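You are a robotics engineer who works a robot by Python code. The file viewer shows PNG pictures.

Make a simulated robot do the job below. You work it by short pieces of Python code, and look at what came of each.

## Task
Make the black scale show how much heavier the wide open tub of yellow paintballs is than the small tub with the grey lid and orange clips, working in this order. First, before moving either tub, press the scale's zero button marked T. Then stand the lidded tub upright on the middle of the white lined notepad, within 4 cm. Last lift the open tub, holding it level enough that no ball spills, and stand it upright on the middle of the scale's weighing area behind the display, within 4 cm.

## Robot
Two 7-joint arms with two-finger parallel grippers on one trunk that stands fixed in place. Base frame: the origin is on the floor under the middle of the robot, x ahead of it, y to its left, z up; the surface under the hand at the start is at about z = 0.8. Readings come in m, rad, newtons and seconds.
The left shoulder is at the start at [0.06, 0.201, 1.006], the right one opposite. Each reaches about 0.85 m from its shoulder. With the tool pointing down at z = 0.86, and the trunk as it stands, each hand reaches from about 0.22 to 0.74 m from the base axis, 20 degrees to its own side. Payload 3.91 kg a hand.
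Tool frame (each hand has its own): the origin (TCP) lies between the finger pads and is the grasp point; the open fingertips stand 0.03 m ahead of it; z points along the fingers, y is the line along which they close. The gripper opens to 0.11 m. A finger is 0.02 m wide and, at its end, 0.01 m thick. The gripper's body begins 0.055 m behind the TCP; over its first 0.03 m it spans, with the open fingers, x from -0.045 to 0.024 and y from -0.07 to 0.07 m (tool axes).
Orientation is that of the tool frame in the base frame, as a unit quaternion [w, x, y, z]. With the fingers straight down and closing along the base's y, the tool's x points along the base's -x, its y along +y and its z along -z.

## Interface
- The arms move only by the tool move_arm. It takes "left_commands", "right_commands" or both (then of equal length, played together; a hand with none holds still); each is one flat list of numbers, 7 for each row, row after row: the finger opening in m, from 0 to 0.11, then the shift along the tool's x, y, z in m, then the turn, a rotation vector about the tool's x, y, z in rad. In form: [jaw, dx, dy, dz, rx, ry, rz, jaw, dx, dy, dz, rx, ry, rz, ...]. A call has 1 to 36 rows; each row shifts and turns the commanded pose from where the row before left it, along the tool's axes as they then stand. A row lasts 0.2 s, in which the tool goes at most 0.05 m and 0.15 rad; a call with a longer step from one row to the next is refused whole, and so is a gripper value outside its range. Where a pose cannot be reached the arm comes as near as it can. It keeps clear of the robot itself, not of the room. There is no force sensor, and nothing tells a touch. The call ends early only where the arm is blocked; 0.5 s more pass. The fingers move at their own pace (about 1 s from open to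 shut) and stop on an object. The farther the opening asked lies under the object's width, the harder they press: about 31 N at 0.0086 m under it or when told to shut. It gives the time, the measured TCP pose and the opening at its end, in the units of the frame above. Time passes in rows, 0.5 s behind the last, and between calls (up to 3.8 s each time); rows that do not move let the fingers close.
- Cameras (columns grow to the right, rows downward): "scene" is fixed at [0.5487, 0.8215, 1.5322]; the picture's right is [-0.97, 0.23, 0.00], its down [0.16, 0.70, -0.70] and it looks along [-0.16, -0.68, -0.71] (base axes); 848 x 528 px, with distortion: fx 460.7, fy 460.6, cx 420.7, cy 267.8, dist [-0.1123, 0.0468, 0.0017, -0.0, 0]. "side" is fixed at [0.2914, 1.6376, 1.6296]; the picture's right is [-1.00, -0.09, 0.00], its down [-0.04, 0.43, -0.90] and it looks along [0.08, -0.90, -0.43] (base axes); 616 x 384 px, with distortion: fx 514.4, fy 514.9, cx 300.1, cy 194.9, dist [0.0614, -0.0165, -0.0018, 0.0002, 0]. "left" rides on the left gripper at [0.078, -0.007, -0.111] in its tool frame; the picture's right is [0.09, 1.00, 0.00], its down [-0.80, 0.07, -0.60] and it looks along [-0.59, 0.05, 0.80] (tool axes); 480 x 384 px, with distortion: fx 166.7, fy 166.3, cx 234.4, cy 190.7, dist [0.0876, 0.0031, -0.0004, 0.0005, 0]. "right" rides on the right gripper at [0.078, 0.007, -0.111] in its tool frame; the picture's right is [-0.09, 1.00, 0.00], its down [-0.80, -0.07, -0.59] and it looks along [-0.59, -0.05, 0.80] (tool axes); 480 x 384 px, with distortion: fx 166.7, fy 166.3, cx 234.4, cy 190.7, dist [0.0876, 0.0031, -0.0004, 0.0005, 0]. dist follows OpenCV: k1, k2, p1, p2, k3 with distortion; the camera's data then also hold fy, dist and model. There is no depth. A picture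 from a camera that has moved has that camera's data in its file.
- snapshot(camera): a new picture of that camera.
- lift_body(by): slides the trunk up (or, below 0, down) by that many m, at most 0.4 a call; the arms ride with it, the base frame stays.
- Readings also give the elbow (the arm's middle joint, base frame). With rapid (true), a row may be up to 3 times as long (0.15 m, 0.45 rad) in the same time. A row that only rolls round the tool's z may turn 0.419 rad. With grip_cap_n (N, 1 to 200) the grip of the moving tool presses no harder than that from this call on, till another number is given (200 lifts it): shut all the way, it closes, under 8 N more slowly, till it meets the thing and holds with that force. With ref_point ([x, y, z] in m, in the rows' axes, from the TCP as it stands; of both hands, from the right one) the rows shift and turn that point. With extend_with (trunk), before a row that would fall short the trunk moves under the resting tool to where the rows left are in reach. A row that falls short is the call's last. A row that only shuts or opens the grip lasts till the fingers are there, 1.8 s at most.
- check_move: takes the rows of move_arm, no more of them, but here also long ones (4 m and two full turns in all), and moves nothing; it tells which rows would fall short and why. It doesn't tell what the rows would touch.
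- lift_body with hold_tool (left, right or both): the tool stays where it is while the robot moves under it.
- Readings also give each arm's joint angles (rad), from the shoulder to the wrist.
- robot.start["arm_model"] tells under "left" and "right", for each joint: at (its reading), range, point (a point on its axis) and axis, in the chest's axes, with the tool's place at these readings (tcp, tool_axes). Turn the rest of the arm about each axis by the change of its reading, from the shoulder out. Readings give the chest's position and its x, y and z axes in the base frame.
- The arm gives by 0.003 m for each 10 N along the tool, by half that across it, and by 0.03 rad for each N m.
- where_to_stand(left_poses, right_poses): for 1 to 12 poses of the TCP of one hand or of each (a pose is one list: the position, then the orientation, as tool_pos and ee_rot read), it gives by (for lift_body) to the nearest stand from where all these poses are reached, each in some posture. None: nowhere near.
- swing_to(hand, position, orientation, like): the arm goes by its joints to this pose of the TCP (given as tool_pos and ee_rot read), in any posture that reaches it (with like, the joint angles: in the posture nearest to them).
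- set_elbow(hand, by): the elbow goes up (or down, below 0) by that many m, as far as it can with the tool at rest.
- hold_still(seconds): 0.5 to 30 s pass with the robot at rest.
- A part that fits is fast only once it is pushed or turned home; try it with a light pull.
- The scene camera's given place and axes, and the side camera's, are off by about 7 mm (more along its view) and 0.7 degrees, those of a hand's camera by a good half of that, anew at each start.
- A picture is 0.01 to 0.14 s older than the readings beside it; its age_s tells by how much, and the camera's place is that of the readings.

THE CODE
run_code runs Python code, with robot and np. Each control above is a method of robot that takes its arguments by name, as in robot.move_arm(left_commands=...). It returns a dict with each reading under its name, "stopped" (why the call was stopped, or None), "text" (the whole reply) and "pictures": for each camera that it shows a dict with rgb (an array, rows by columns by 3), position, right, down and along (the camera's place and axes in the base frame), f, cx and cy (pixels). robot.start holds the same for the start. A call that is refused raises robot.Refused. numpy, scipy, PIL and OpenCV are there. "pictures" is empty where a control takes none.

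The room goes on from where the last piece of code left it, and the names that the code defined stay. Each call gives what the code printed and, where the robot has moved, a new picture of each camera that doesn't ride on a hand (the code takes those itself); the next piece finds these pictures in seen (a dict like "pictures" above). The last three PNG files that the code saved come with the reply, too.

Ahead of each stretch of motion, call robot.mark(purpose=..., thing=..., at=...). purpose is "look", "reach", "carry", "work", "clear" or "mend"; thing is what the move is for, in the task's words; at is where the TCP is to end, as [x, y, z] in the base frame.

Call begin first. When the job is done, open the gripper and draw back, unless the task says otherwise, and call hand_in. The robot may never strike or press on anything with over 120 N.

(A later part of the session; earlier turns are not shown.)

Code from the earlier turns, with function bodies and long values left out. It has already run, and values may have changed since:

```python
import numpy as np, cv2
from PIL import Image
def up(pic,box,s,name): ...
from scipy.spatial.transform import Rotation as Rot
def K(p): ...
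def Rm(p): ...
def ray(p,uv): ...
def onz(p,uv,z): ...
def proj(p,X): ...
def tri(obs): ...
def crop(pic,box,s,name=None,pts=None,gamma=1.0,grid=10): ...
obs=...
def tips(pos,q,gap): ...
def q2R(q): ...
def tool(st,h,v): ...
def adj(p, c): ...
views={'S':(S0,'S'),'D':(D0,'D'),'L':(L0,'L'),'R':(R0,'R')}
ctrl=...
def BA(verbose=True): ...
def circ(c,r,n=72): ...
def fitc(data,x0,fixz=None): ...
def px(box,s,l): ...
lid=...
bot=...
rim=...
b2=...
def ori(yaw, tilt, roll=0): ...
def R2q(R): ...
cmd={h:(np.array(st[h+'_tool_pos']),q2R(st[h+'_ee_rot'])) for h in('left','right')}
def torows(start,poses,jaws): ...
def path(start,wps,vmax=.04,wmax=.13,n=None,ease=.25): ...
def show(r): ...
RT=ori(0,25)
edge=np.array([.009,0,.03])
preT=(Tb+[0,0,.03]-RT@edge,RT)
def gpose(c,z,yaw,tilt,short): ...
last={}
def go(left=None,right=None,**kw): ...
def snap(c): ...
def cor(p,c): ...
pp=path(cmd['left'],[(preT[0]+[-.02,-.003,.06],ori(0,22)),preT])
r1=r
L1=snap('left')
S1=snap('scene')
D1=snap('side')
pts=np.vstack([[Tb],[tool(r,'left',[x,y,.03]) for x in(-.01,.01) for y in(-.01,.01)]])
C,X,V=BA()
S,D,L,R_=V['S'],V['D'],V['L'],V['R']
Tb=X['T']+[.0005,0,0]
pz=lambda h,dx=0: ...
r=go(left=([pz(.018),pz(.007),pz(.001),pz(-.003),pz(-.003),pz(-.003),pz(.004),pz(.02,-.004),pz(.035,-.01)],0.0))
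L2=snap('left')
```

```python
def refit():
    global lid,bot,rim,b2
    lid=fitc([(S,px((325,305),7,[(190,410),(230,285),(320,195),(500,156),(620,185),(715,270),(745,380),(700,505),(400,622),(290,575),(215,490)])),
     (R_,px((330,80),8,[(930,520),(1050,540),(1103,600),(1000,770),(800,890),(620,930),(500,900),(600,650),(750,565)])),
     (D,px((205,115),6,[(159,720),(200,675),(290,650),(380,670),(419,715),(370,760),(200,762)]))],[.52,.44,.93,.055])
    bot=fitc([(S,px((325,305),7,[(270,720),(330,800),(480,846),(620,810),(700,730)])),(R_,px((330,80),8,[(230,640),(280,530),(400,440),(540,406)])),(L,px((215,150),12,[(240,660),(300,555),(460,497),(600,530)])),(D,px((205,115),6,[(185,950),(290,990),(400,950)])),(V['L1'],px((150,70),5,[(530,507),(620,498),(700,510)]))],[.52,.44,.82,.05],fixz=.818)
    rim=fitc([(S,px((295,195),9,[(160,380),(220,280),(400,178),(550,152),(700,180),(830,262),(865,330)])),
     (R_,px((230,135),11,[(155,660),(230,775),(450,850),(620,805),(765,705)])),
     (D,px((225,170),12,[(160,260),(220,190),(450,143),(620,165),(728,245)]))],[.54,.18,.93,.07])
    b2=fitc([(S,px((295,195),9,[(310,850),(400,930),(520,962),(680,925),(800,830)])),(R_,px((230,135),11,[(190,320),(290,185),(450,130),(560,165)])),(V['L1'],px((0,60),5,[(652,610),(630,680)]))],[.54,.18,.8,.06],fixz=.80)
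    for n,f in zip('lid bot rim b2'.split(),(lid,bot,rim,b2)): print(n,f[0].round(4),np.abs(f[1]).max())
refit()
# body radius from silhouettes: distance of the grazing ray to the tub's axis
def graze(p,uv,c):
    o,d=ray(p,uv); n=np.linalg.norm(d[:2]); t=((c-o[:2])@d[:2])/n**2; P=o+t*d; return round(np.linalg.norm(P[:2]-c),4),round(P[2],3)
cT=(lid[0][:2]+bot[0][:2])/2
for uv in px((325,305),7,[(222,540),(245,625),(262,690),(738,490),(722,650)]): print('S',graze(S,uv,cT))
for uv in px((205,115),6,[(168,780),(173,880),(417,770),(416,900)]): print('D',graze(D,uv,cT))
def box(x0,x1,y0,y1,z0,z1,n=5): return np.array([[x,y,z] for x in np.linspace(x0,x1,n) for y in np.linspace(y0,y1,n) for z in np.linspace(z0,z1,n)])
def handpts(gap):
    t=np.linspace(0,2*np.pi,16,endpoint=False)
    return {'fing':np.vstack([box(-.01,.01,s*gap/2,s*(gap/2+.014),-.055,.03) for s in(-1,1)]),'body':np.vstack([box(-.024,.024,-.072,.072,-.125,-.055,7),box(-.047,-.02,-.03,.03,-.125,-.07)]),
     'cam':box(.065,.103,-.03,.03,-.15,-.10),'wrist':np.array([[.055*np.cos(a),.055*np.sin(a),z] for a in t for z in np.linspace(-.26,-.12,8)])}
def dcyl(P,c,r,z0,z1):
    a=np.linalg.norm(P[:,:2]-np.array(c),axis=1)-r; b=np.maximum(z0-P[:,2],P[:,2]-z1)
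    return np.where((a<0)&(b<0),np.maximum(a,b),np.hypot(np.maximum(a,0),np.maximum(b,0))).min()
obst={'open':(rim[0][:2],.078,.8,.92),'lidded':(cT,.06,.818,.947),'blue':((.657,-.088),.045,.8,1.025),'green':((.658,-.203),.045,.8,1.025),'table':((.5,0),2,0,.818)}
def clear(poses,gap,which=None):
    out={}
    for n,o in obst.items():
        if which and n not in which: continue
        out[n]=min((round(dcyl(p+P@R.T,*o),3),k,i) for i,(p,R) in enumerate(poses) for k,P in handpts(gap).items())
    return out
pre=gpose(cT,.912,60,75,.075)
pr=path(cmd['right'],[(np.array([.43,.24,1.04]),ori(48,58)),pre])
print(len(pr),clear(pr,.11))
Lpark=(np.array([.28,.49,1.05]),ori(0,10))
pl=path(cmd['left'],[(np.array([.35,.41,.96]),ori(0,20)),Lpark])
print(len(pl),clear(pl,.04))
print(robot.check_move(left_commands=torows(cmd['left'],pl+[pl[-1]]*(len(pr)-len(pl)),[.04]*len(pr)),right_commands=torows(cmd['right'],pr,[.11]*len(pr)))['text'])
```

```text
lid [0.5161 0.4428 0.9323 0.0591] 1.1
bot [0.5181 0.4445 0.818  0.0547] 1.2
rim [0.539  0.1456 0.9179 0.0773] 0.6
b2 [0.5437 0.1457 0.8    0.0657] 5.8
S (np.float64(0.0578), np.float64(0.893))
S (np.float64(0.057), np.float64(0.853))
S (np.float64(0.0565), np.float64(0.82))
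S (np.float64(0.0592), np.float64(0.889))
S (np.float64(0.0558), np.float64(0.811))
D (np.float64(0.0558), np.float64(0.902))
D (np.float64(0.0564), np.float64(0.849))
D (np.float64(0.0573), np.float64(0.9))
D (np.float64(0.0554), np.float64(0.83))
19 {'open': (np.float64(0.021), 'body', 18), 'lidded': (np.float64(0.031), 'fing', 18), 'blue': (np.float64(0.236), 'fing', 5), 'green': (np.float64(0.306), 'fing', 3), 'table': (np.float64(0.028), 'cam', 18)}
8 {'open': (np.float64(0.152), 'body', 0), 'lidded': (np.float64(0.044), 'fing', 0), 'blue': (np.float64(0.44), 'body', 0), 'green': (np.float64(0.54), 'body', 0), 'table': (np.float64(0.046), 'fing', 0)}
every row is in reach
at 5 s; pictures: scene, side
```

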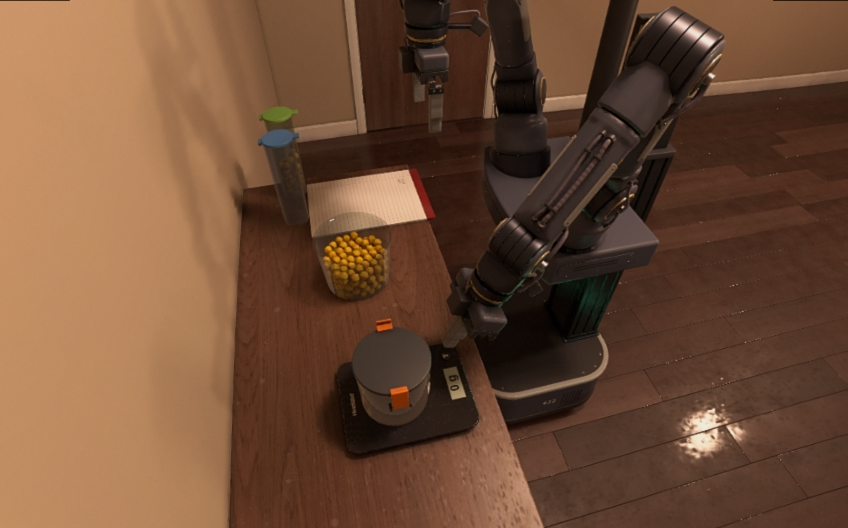

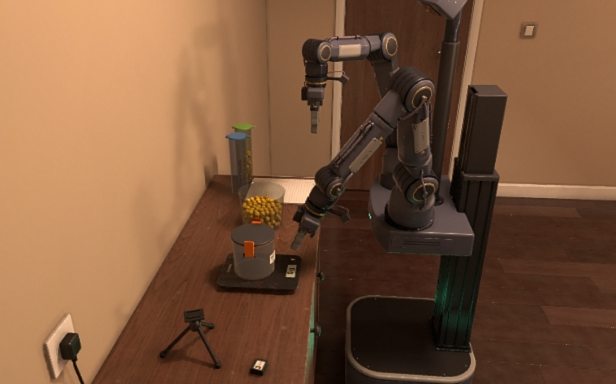

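```python
cT=np.array([.5165,.4433])
pre=gpose(cT,.912,60,80,.07)
pr=path(cmd['right'],[(np.array([.425,.25,1.04]),ori(48,60)),pre])
print(len(pr),clear(pr,.11))
pl=path(cmd['left'],[(np.array([.35,.41,.96]),ori(0,20)),Lpark],n=10)
pl=pl+[pl[-1]]*(len(pr)-len(pl))
chk=robot.check_move(left_commands=torows(cmd['left'],pl,[.04]*len(pr)),right_commands=torows(cmd['right'],pr,[.11]*len(pr)))['text'];print(chk)
if chk.startswith('every'):
    robot.mark(purpose='reach',thing='small tub with the grey lid and orange clips',at=pre[0].tolist())
    r=go(left=(pl,[0,0]+[.045]*(len(pr)-2)),right=(pr,.11))
    r2=r
    R2=snap('right');S2=snap('scene');D2=snap('side')
    pts=np.vstack([circ([*cT,.905],.0575,48),circ([*cT,.818],.055,48),circ([*cT,.932],.059,48),[tool(r,'right',[x,y,.03]) for x in(-.01,.01) for y in(-.055,.055)]])
    crop(cor(R2,'R'),(110,40,370,250),5,'a.png',pts=pts,gamma=.8)
    crop(cor(S2,'S'),(310,220,500,440),5,'b.png',pts=pts,gamma=.7)
```

```text
20 {'open': (np.float64(0.02), 'body', 18), 'lidded': (np.float64(0.028), 'fing', 19), 'blue': (np.float64(0.243), 'fing', 5), 'green': (np.float64(0.31), 'fing', 1), 'table': (np.float64(0.015), 'cam', 19)}
every row is in reach
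left rows 20 pos [0.2803, 0.4906, 1.0507] err mm [0.3 0.6 0.7] rot err deg [ 0.13 -0.21 -0.22] gap 0.0453 q [0.372, -0.169, -0.347, 1.737, -0.208, 1.199, -0.719] elbow [0.0054, 0.2948, 1.3257]
right rows 20 pos [0.4662, 0.355, 0.9177] err mm [-0.5 -2.1  0.5] rot err deg [ 0.07 -0.03 -0.1 ] gap 0.11 q [-1.358, 1.487, -0.817, 1.433, -0.22, -0.799, 0.799] elbow [0.1324, 0.0987, 1.148]
stopped None t 10.4 chest [0.0003, 0.0023, 1.0041]
at 10 s; pictures: scene, side, a.png, b.png
```

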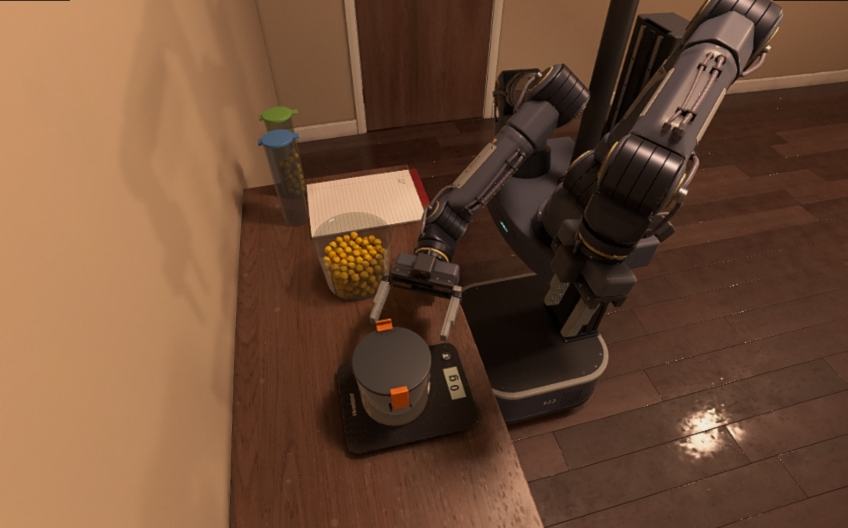

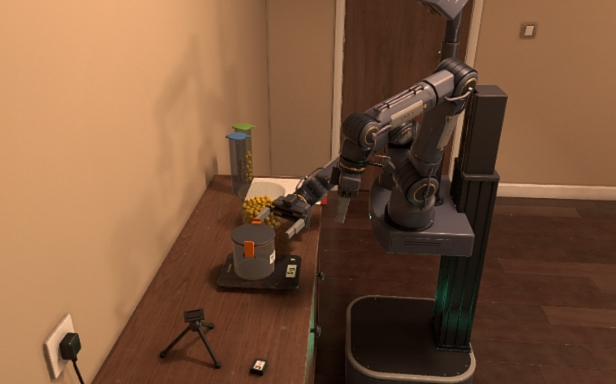

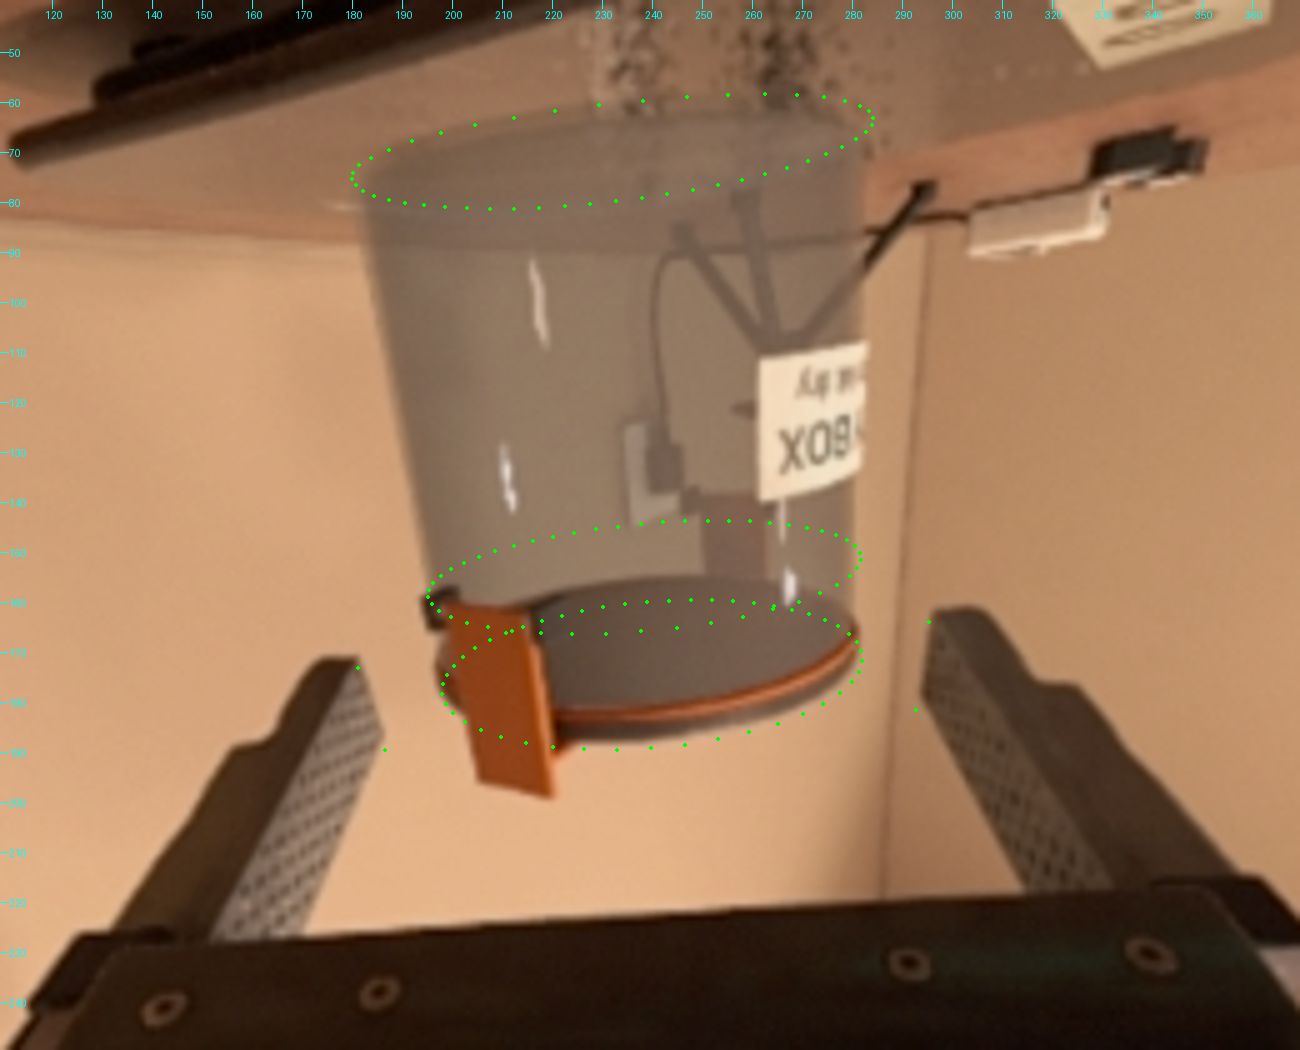

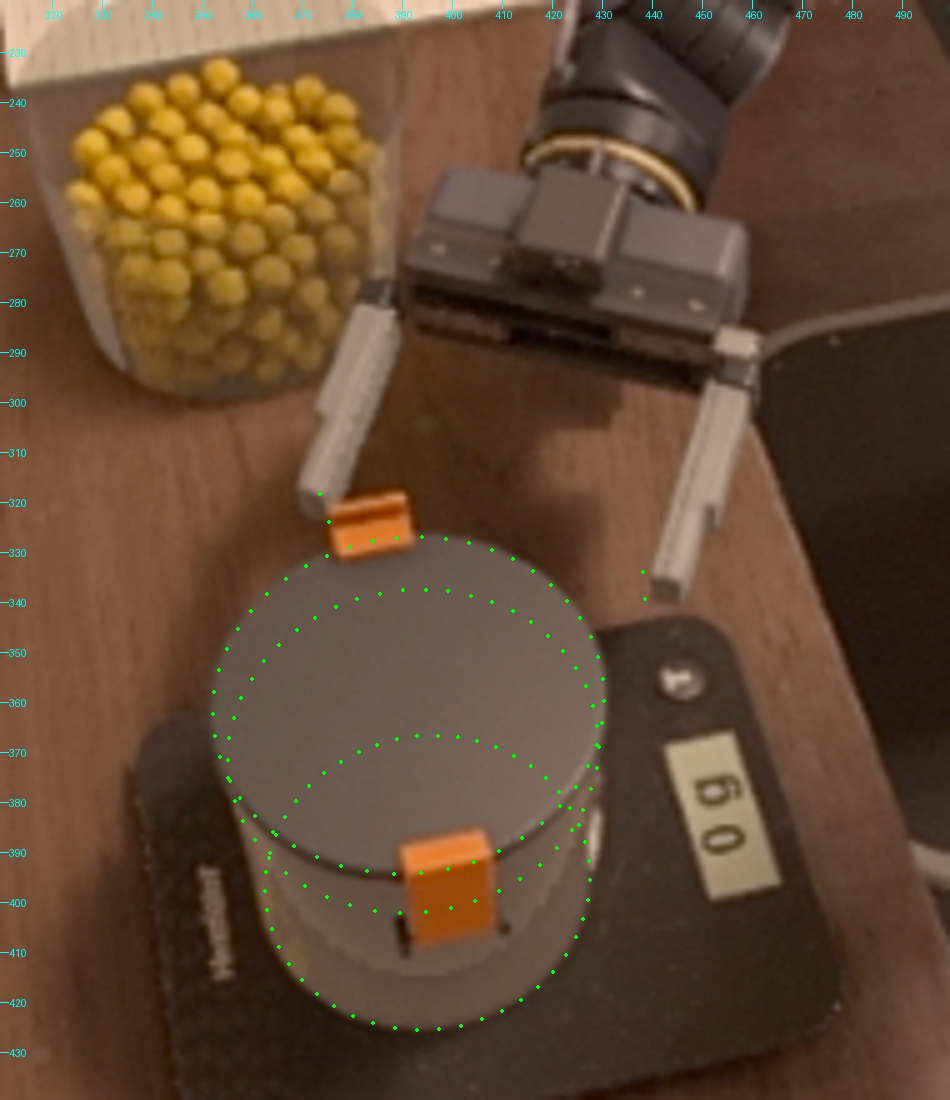

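```python
g=gpose(cT+[.0004,-.0002],.905,60,80,.0145)
robot.mark(purpose='reach',thing='small tub with the grey lid and orange clips',at=g[0].tolist())
pr=path(cmd['right'],[g],n=6,ease=.4)
r=go(right=(pr+[g,g],[.11]*7+[.09]),grip_cap_n=10)
r3=r
R3=snap('right');S3=snap('scene')
pts=np.vstack([circ([*cT,.905],.0575,48),circ([*cT,.818],.055,48),circ([*cT,.932],.059,48)])
crop(cor(R3,'R'),(110,10,370,250),4,'a.png',pts=pts,gamma=.8)
crop(cor(S3,'S'),(330,270,490,440),6,'b.png',pts=pts,gamma=.7)
```

```text
right rows 8 pos [0.4947, 0.4052, 0.9114] err mm [-0.2  0.2  1.2] rot err deg [-0.11 -0.05 -0.13] gap 0.108 q [-1.274, 1.58, -0.806, 1.148, -0.243, -0.639, 0.841] elbow [0.1576, 0.1022, 1.1167]
stopped None t 12.8 chest [0.0009, 0.0017, 1.0067]
at 13 s; pictures: scene, side, a.png, b.png
```

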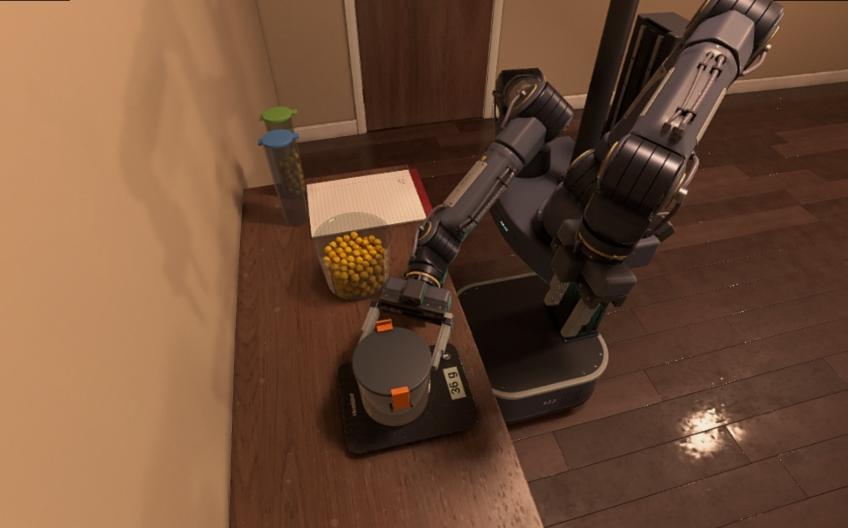

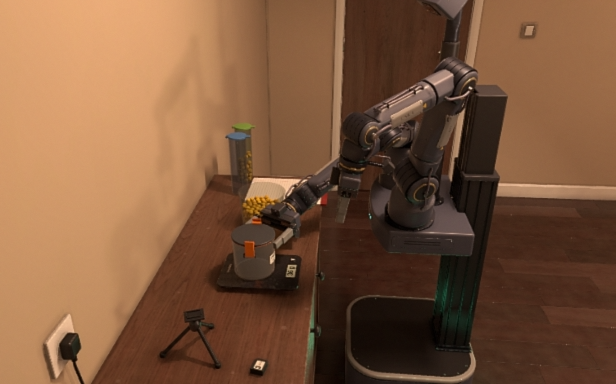

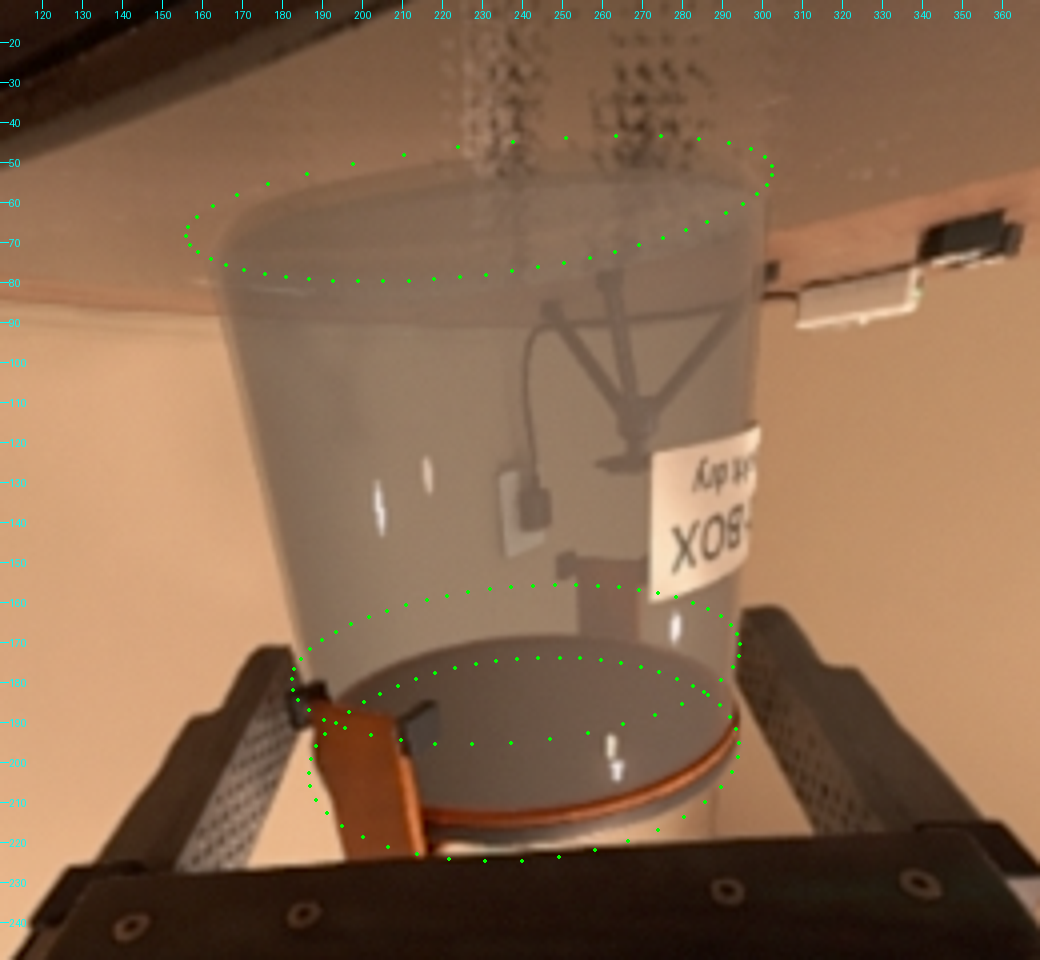

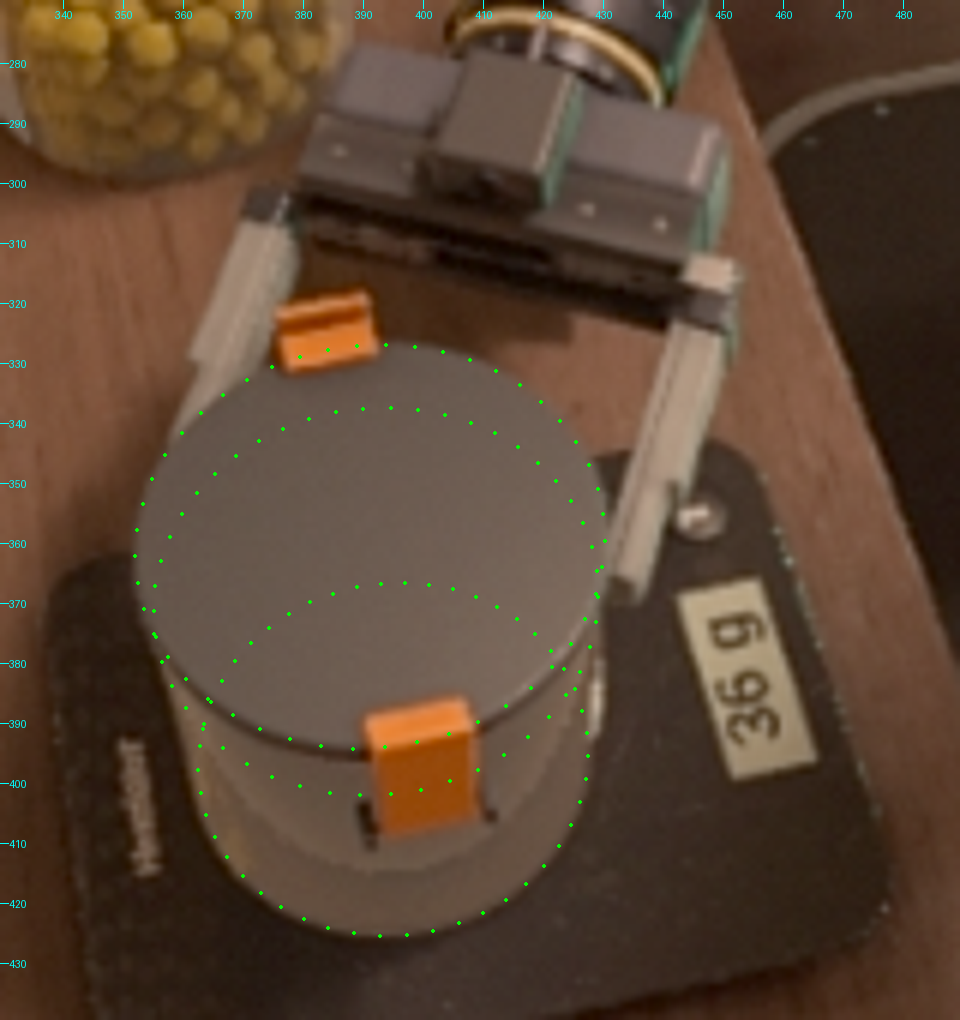

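```python
cN=np.array([.484,-.103])
gN=gpose(cN,.895,55,80,.0145)
robot.mark(purpose='carry',thing='small tub with the grey lid and orange clips',at=gN[0].tolist())
pr=[(g[0]+[0,0,h],g[1]) for h in(.004,.013,.024,.03)]
r=go(right=(pr,.09))
r4=r
R4=snap('right');S4=snap('scene')
a=crop(R3,(110,10,370,250),3,gamma=.8);b=crop(R4,(110,10,370,250),3,gamma=.8)
Image.fromarray(np.hstack([np.array(a),np.array(b)])).save('a.png')
crop(S4,(330,260,490,440),5,'b.png',gamma=.7)
print(robot.snapshot(camera='side')['text'])
```

```text
right rows 4 pos [0.4949, 0.4055, 0.9416] err mm [0.  0.5 1.4] rot err deg [ 0.06  0.15 -0.04] gap 0.108 q [-1.274, 1.511, -0.789, 1.159, -0.316, -0.607, 0.869] elbow [0.1581, 0.0933, 1.1364]
stopped None t 14.0 chest [0.0009, 0.0017, 1.0067]
taken
at 14 s; pictures: scene, side, a.png, b.png
```

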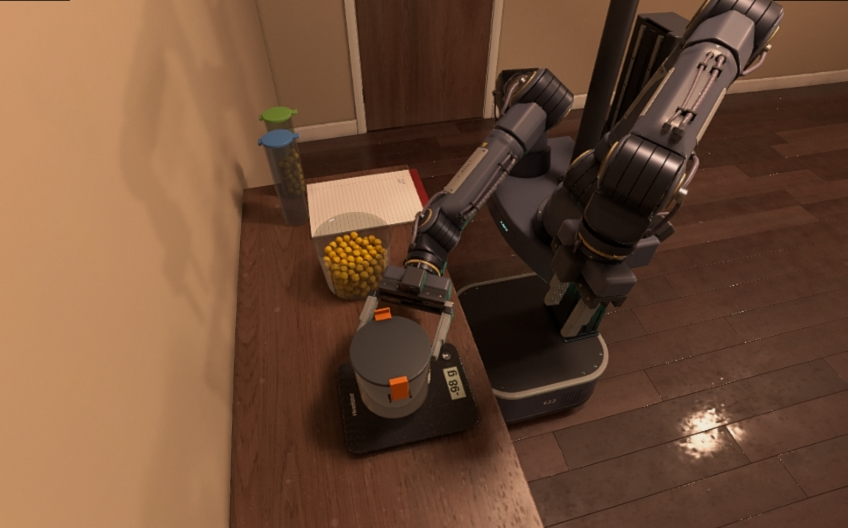

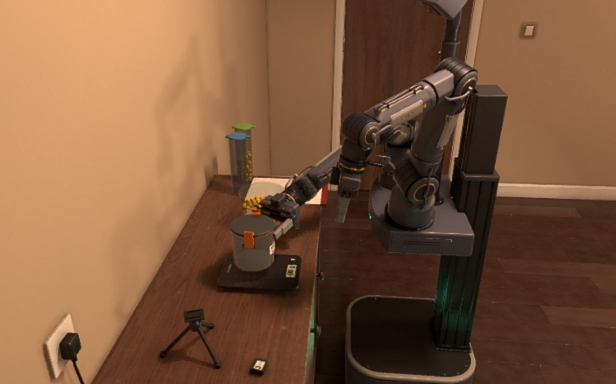

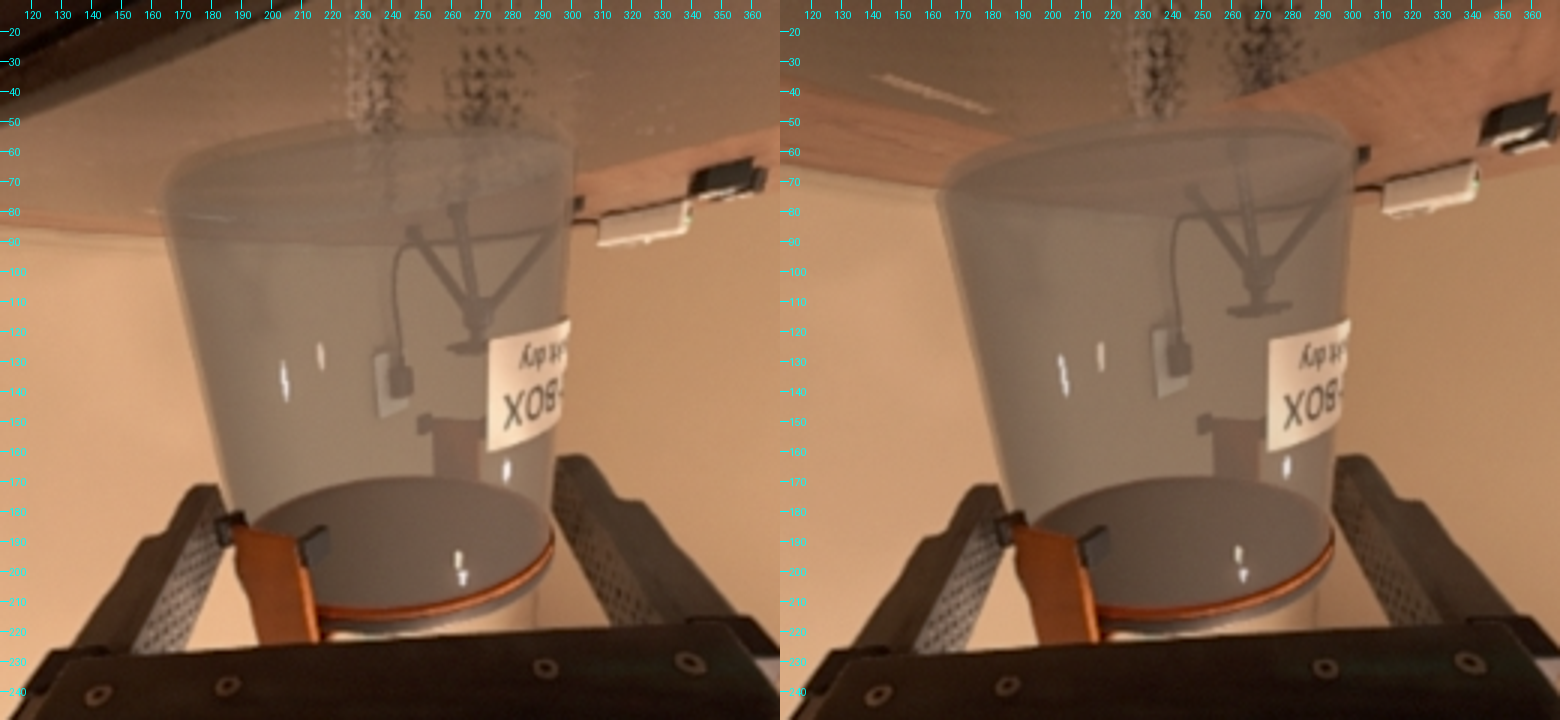

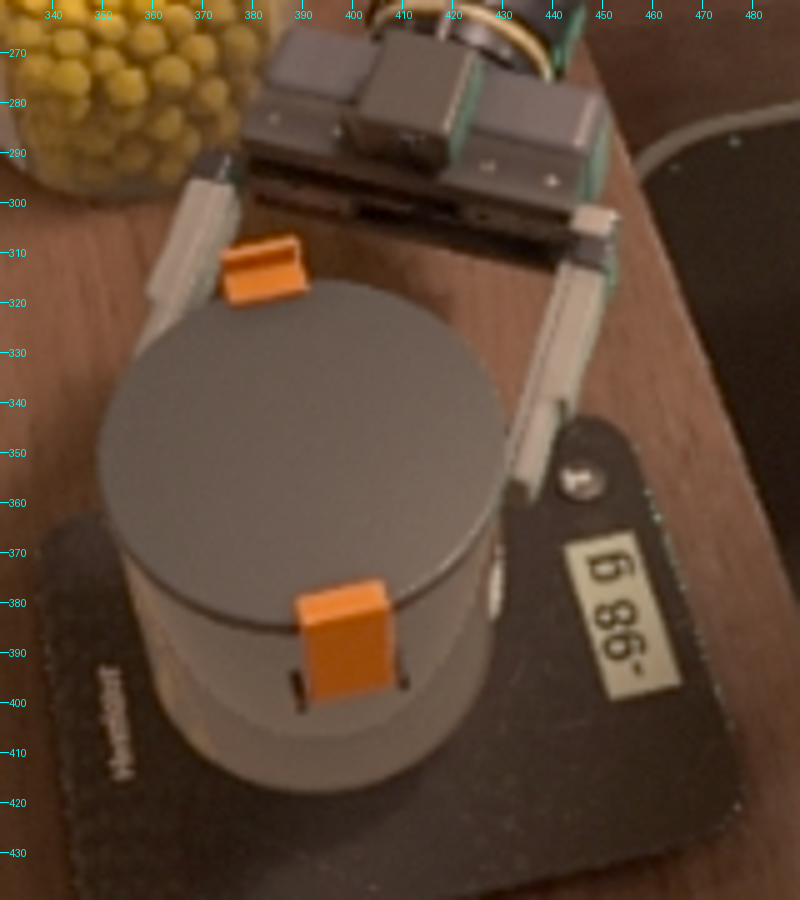

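```python
wps=[gpose((.512,.425),1.02,60,80,.0145),gpose((.50,.30),1.055,58,80,.0145),gpose((.488,.05),1.055,54,80,.0145),gpose((.484,-.085),1.0,52,80,.0145),gpose(cN,.915,52,80,.0145)]
pr=path(cmd['right'],wps,vmax=.036,ease=.2)
print(len(pr),clear(pr,.11,['open','blue','green','table']))
Rg=g[1]; tubl=(np.vstack([circ([*cT,.818],.056,24),circ([*cT,.932],.066,24)])-g[0])@Rg
for n in('open','blue'): print(n,min(round(dcyl(p+tubl@R.T,*obst[n]),3) for p,R in pr))
chk=robot.check_move(right_commands=torows(cmd['right'],pr,[.09]*len(pr)))['text'];print(chk)
ok=chk.startswith('every') and clear(pr,.11,['open'])['open'][0]>.02 and min(dcyl(p+tubl@R.T,*obst['open']) for p,R in pr)>.025
if ok:
    r=go(right=(pr,.09)); r5=r
    R5=snap('right');S5=snap('scene');D5=snap('side')
    npad=np.array([X[k] for k in('w1','w2','w3','w4')])
    pts=np.vstack([npad,[[*cN,.808]],cmd['right'][0]+tubl@cmd['right'][1].T])
    a=crop(R4,(110,10,370,250),3,gamma=.8);b=crop(R5,(110,10,370,250),3,gamma=.8)
    Image.fromarray(np.hstack([np.array(a),np.array(b)])).save('a.png')
    crop(cor(S5,'S'),(270,100,470,270),5,'b.png',gamma=.8,pts=pts)
    crop(cor(D5,'D'),(215,120,355,230),7,'c.png',gamma=.8,pts=pts)
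```

```text
25 {'open': (np.float64(0.05), 'body', 0), 'blue': (np.float64(0.082), 'fing', 17), 'green': (np.float64(0.091), 'fing', 22), 'table': (np.float64(0.018), 'cam', 24)}
open 0.044
blue 0.063
every row is in reach
right rows 25 pos [0.4569, -0.1385, 0.9201] err mm [ 0.  -0.8 -0.1] rot err deg [ 0.06  0.22 -0.16] gap 0.108 q [-0.433, 0.911, -1.007, 2.213, -1.147, -1.682, 0.342] elbow [0.3016, -0.1674, 1.2385]
stopped None t 19.4 chest [-0.0001, 0.0011, 1.0056]
at 19 s; pictures: scene, side, a.png, b.png, c.png
```

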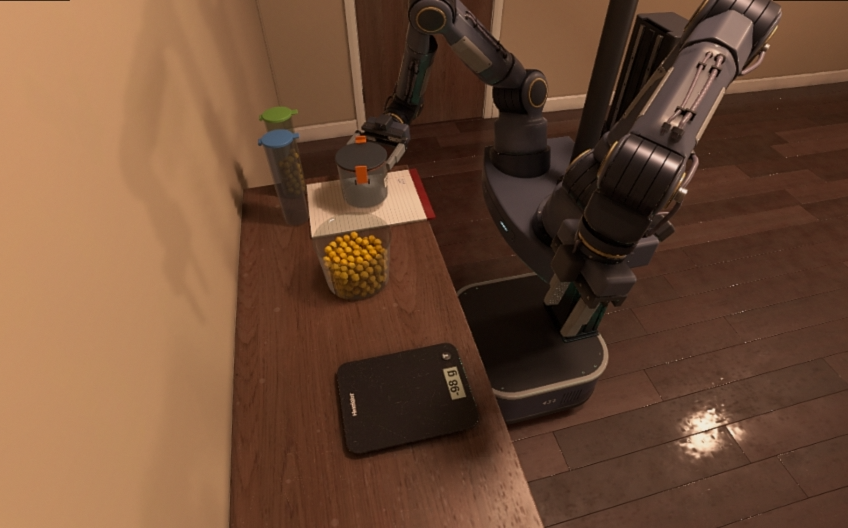

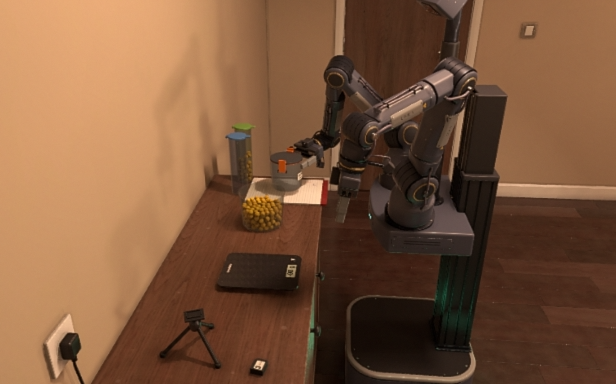

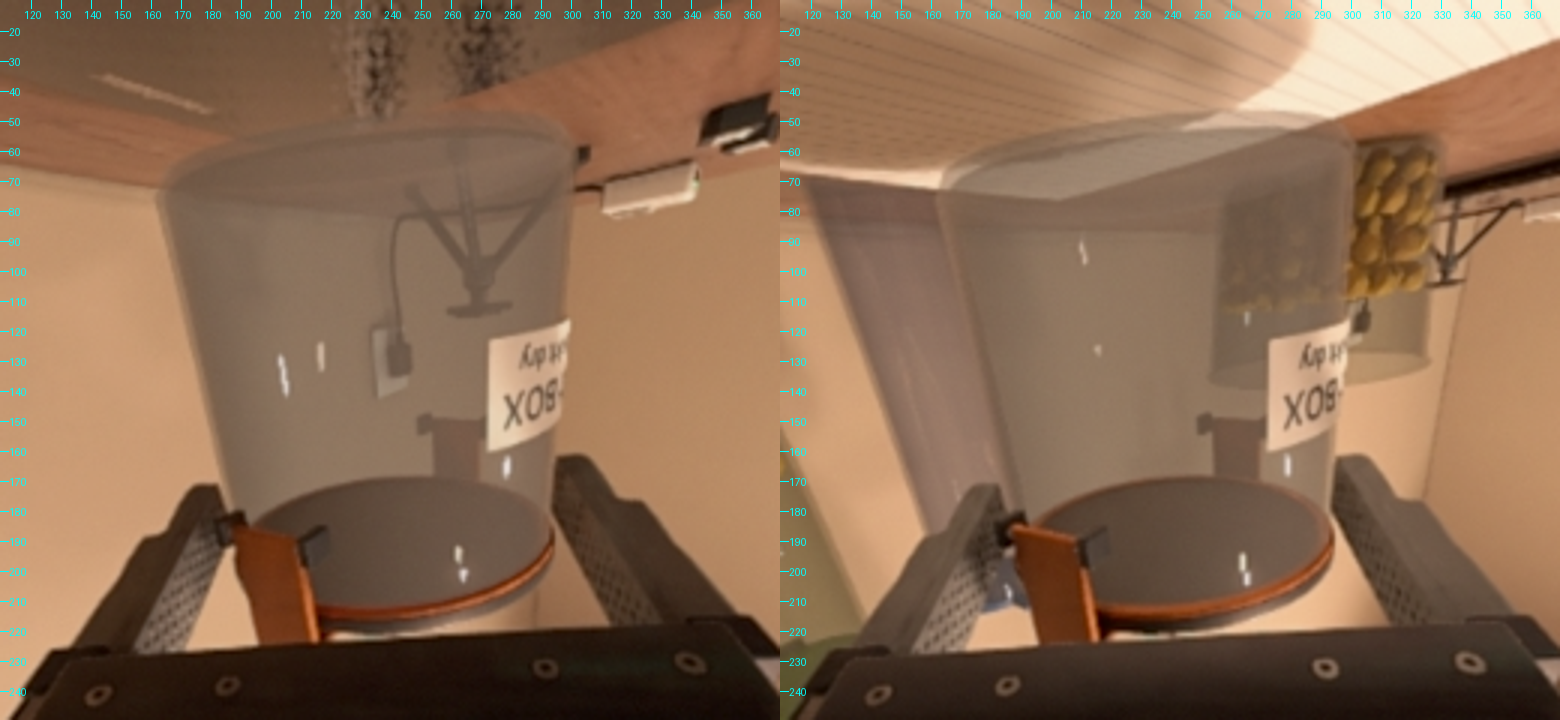

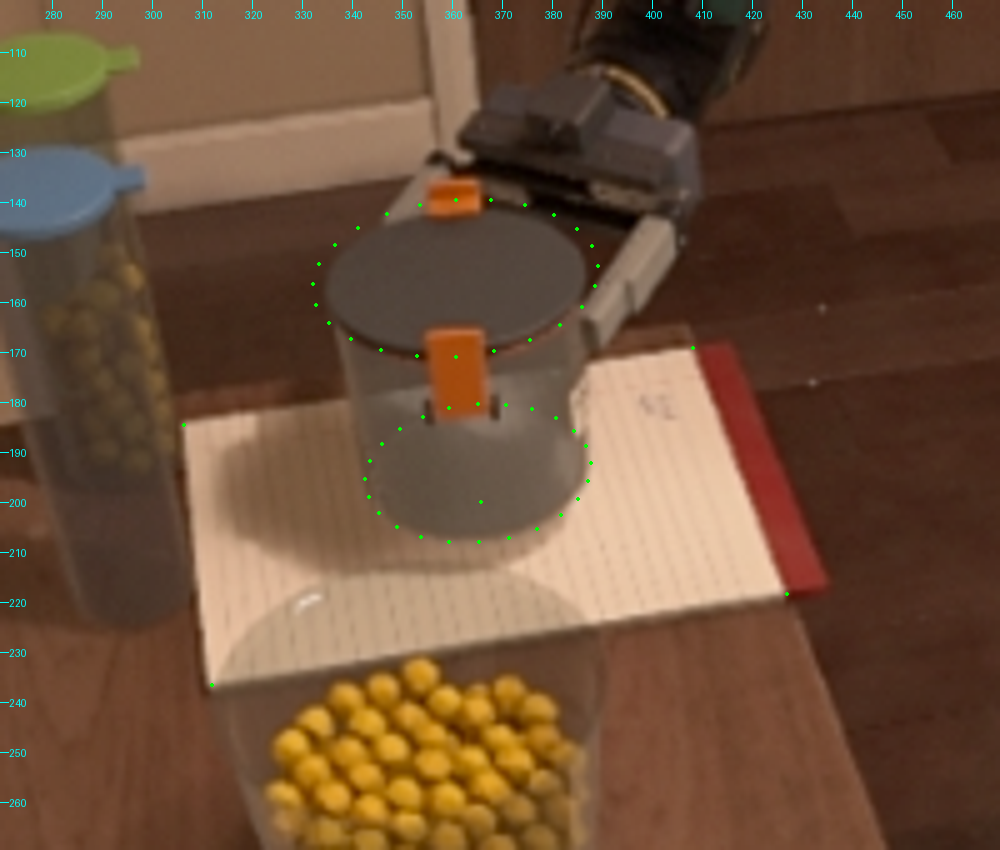

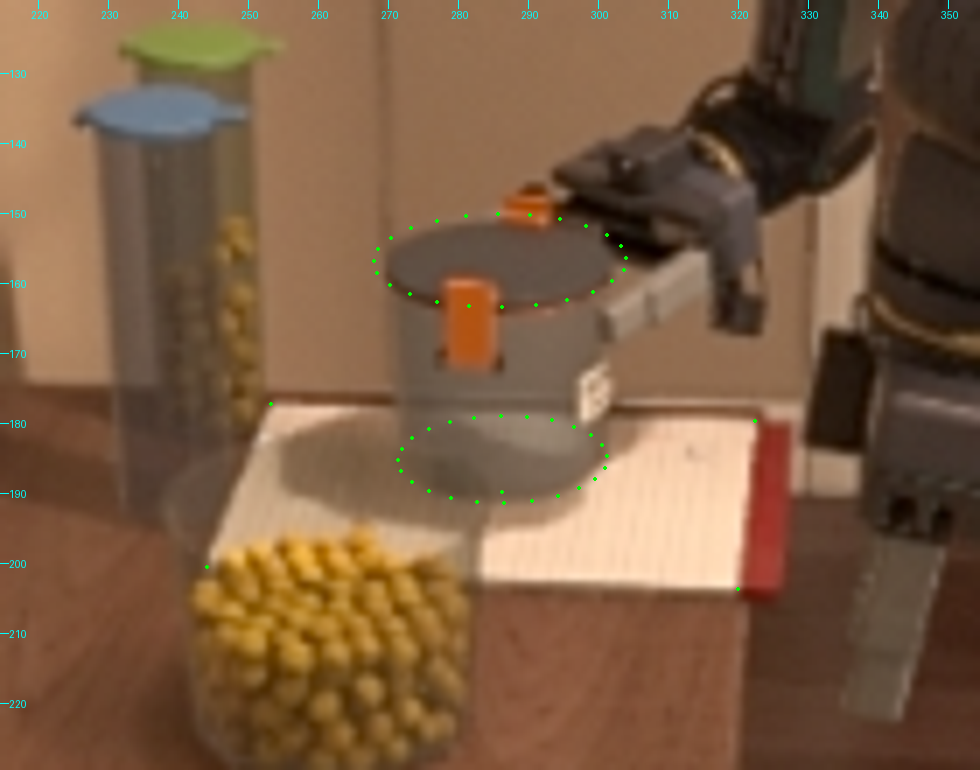

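```python
o,d=ray(cor(R5,'R'),(110+(1058-780)/3-.5,10+200/3-.5)); w=X['w3']; t=((w[:2]-o[:2])@d[:2])/(d[:2]@d[:2]); Pw=o+t*d; print('pad corner from the hand camera',Pw)
zpad=float(np.clip((Pw[2]+.808)/2,.806,.810)); print(zpad)
gN=gpose(cN,.905+(zpad-.818),52,80,.0145)
pr=[(gN[0]+[0,0,h],gN[1]) for h in(.014,.007,.003,0,0,0)]
r=go(right=(pr,.09))
robot.mark(purpose='clear',thing='small tub with the grey lid and orange clips',at=gpose(cN,.92,52,80,.11)[0].tolist())
r=go(right=([gN,gN],.11)); r6=r
R6=snap('right')
a=crop(R5,(110,10,370,250),3,gamma=.8);b=crop(R6,(110,10,370,250),3,gamma=.8)
Image.fromarray(np.hstack([np.array(a),np.array(b)])).save('a.png')
```

```text
pad corner from the hand camera [ 6.26860375e-01 -4.71662996e-04  8.06075665e-01]
0.8070378325833607
right rows 6 pos [0.4568, -0.1376, 0.903] err mm [-0.1  0.1  3.8] rot err deg [ 0.29 -0.21  0.  ] gap 0.108 q [-0.387, 0.979, -0.969, 2.197, -1.114, -1.723, 0.297] elbow [0.3206, -0.1648, 1.2181]
stopped None t 20.7 chest [-0.0004, 0.0012, 1.0059]
right rows 2 pos [0.4568, -0.1376, 0.9029] err mm [-0.1  0.1  3.7] rot err deg [ 0.27 -0.21 -0.14] gap 0.108 q [-0.386, 0.981, -0.969, 2.197, -1.114, -1.724, 0.297] elbow [0.321, -0.1678, 1.2208]
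stopped None t 21.3 chest [-0.0004, 0.0012, 1.0058]
at 21 s; pictures: scene, side, a.png
```

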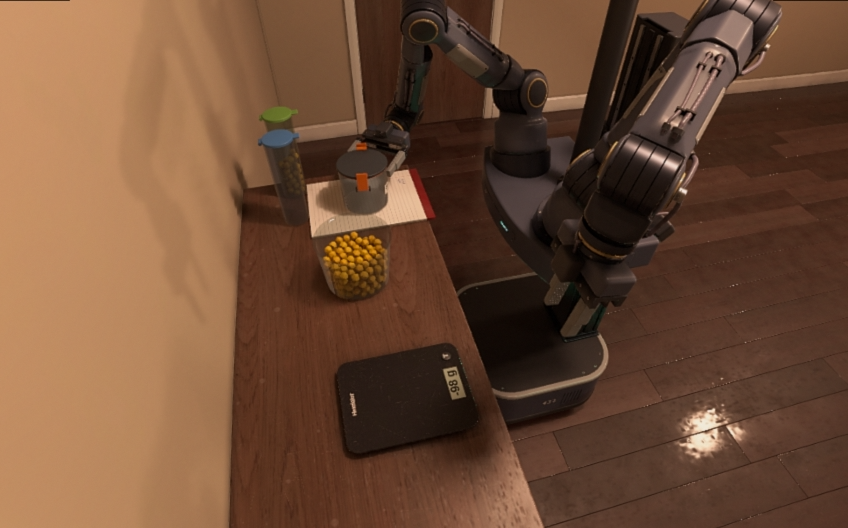

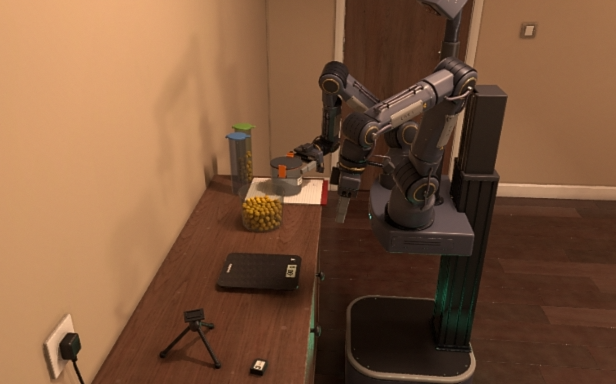

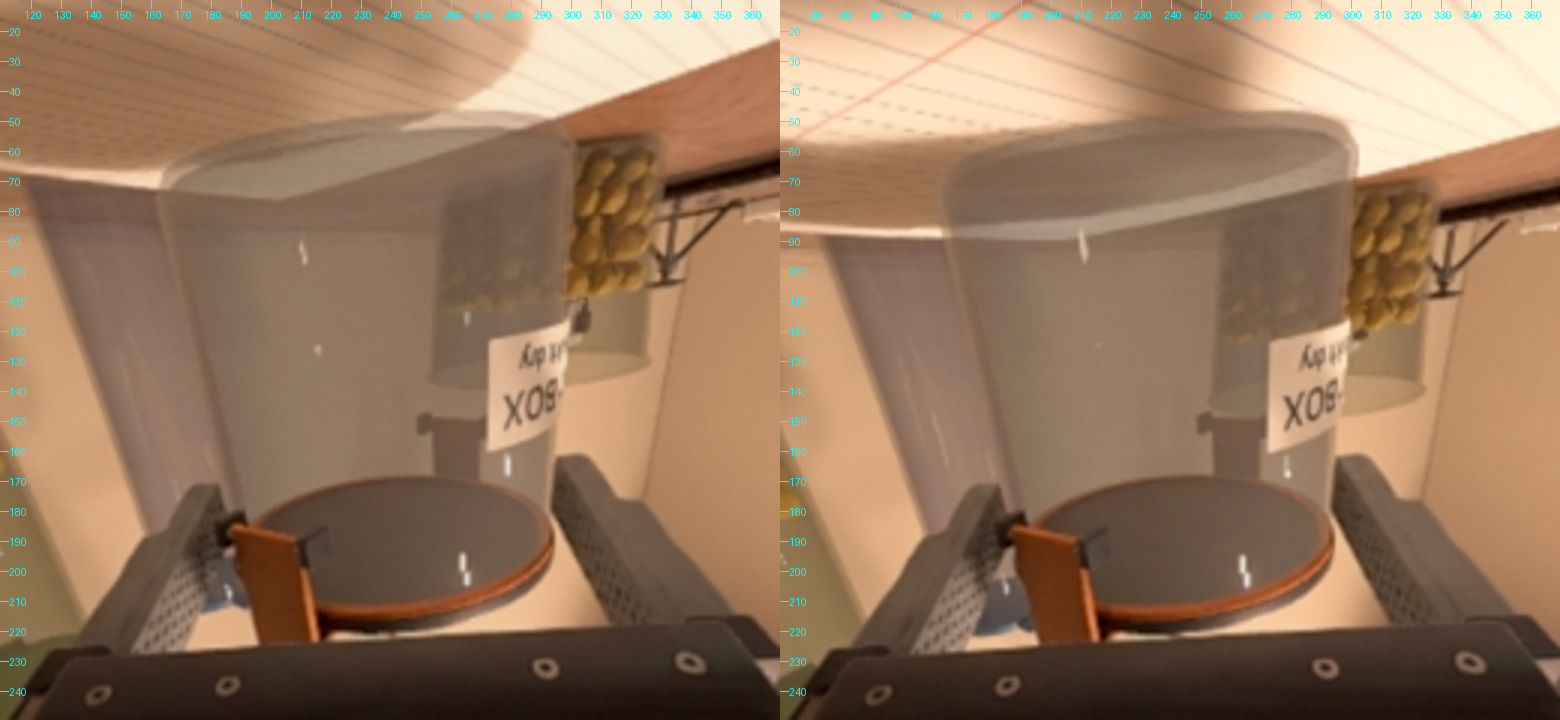

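```python
r=robot.hold_still(seconds=.5); print(r['right_finger_gap'],r['right_tool_pos'],r['clock'])
R7=snap('right')
a=crop(R6,(110,10,370,250),3,gamma=.8);b=crop(R7,(110,10,370,250),3,gamma=.8)
Image.fromarray(np.hstack([np.array(a),np.array(b)])).save('a.png')
# open tub from the low view
Rv=cor(R7,'R'); cO=rim[0][:2]
pts=np.vstack([circ(rim[0][:3],rim[0][3],36),circ([*cO,.8],.064,36),circ([*cO,.875],.071,36)])
crop(Rv,(240,55,345,160),9,'b.png',gamma=.7,pts=pts)
```

```text
0.108 [0.4569, -0.1376, 0.9029] 21.8
at 22 s; pictures: scene, side, a.png, b.png
```

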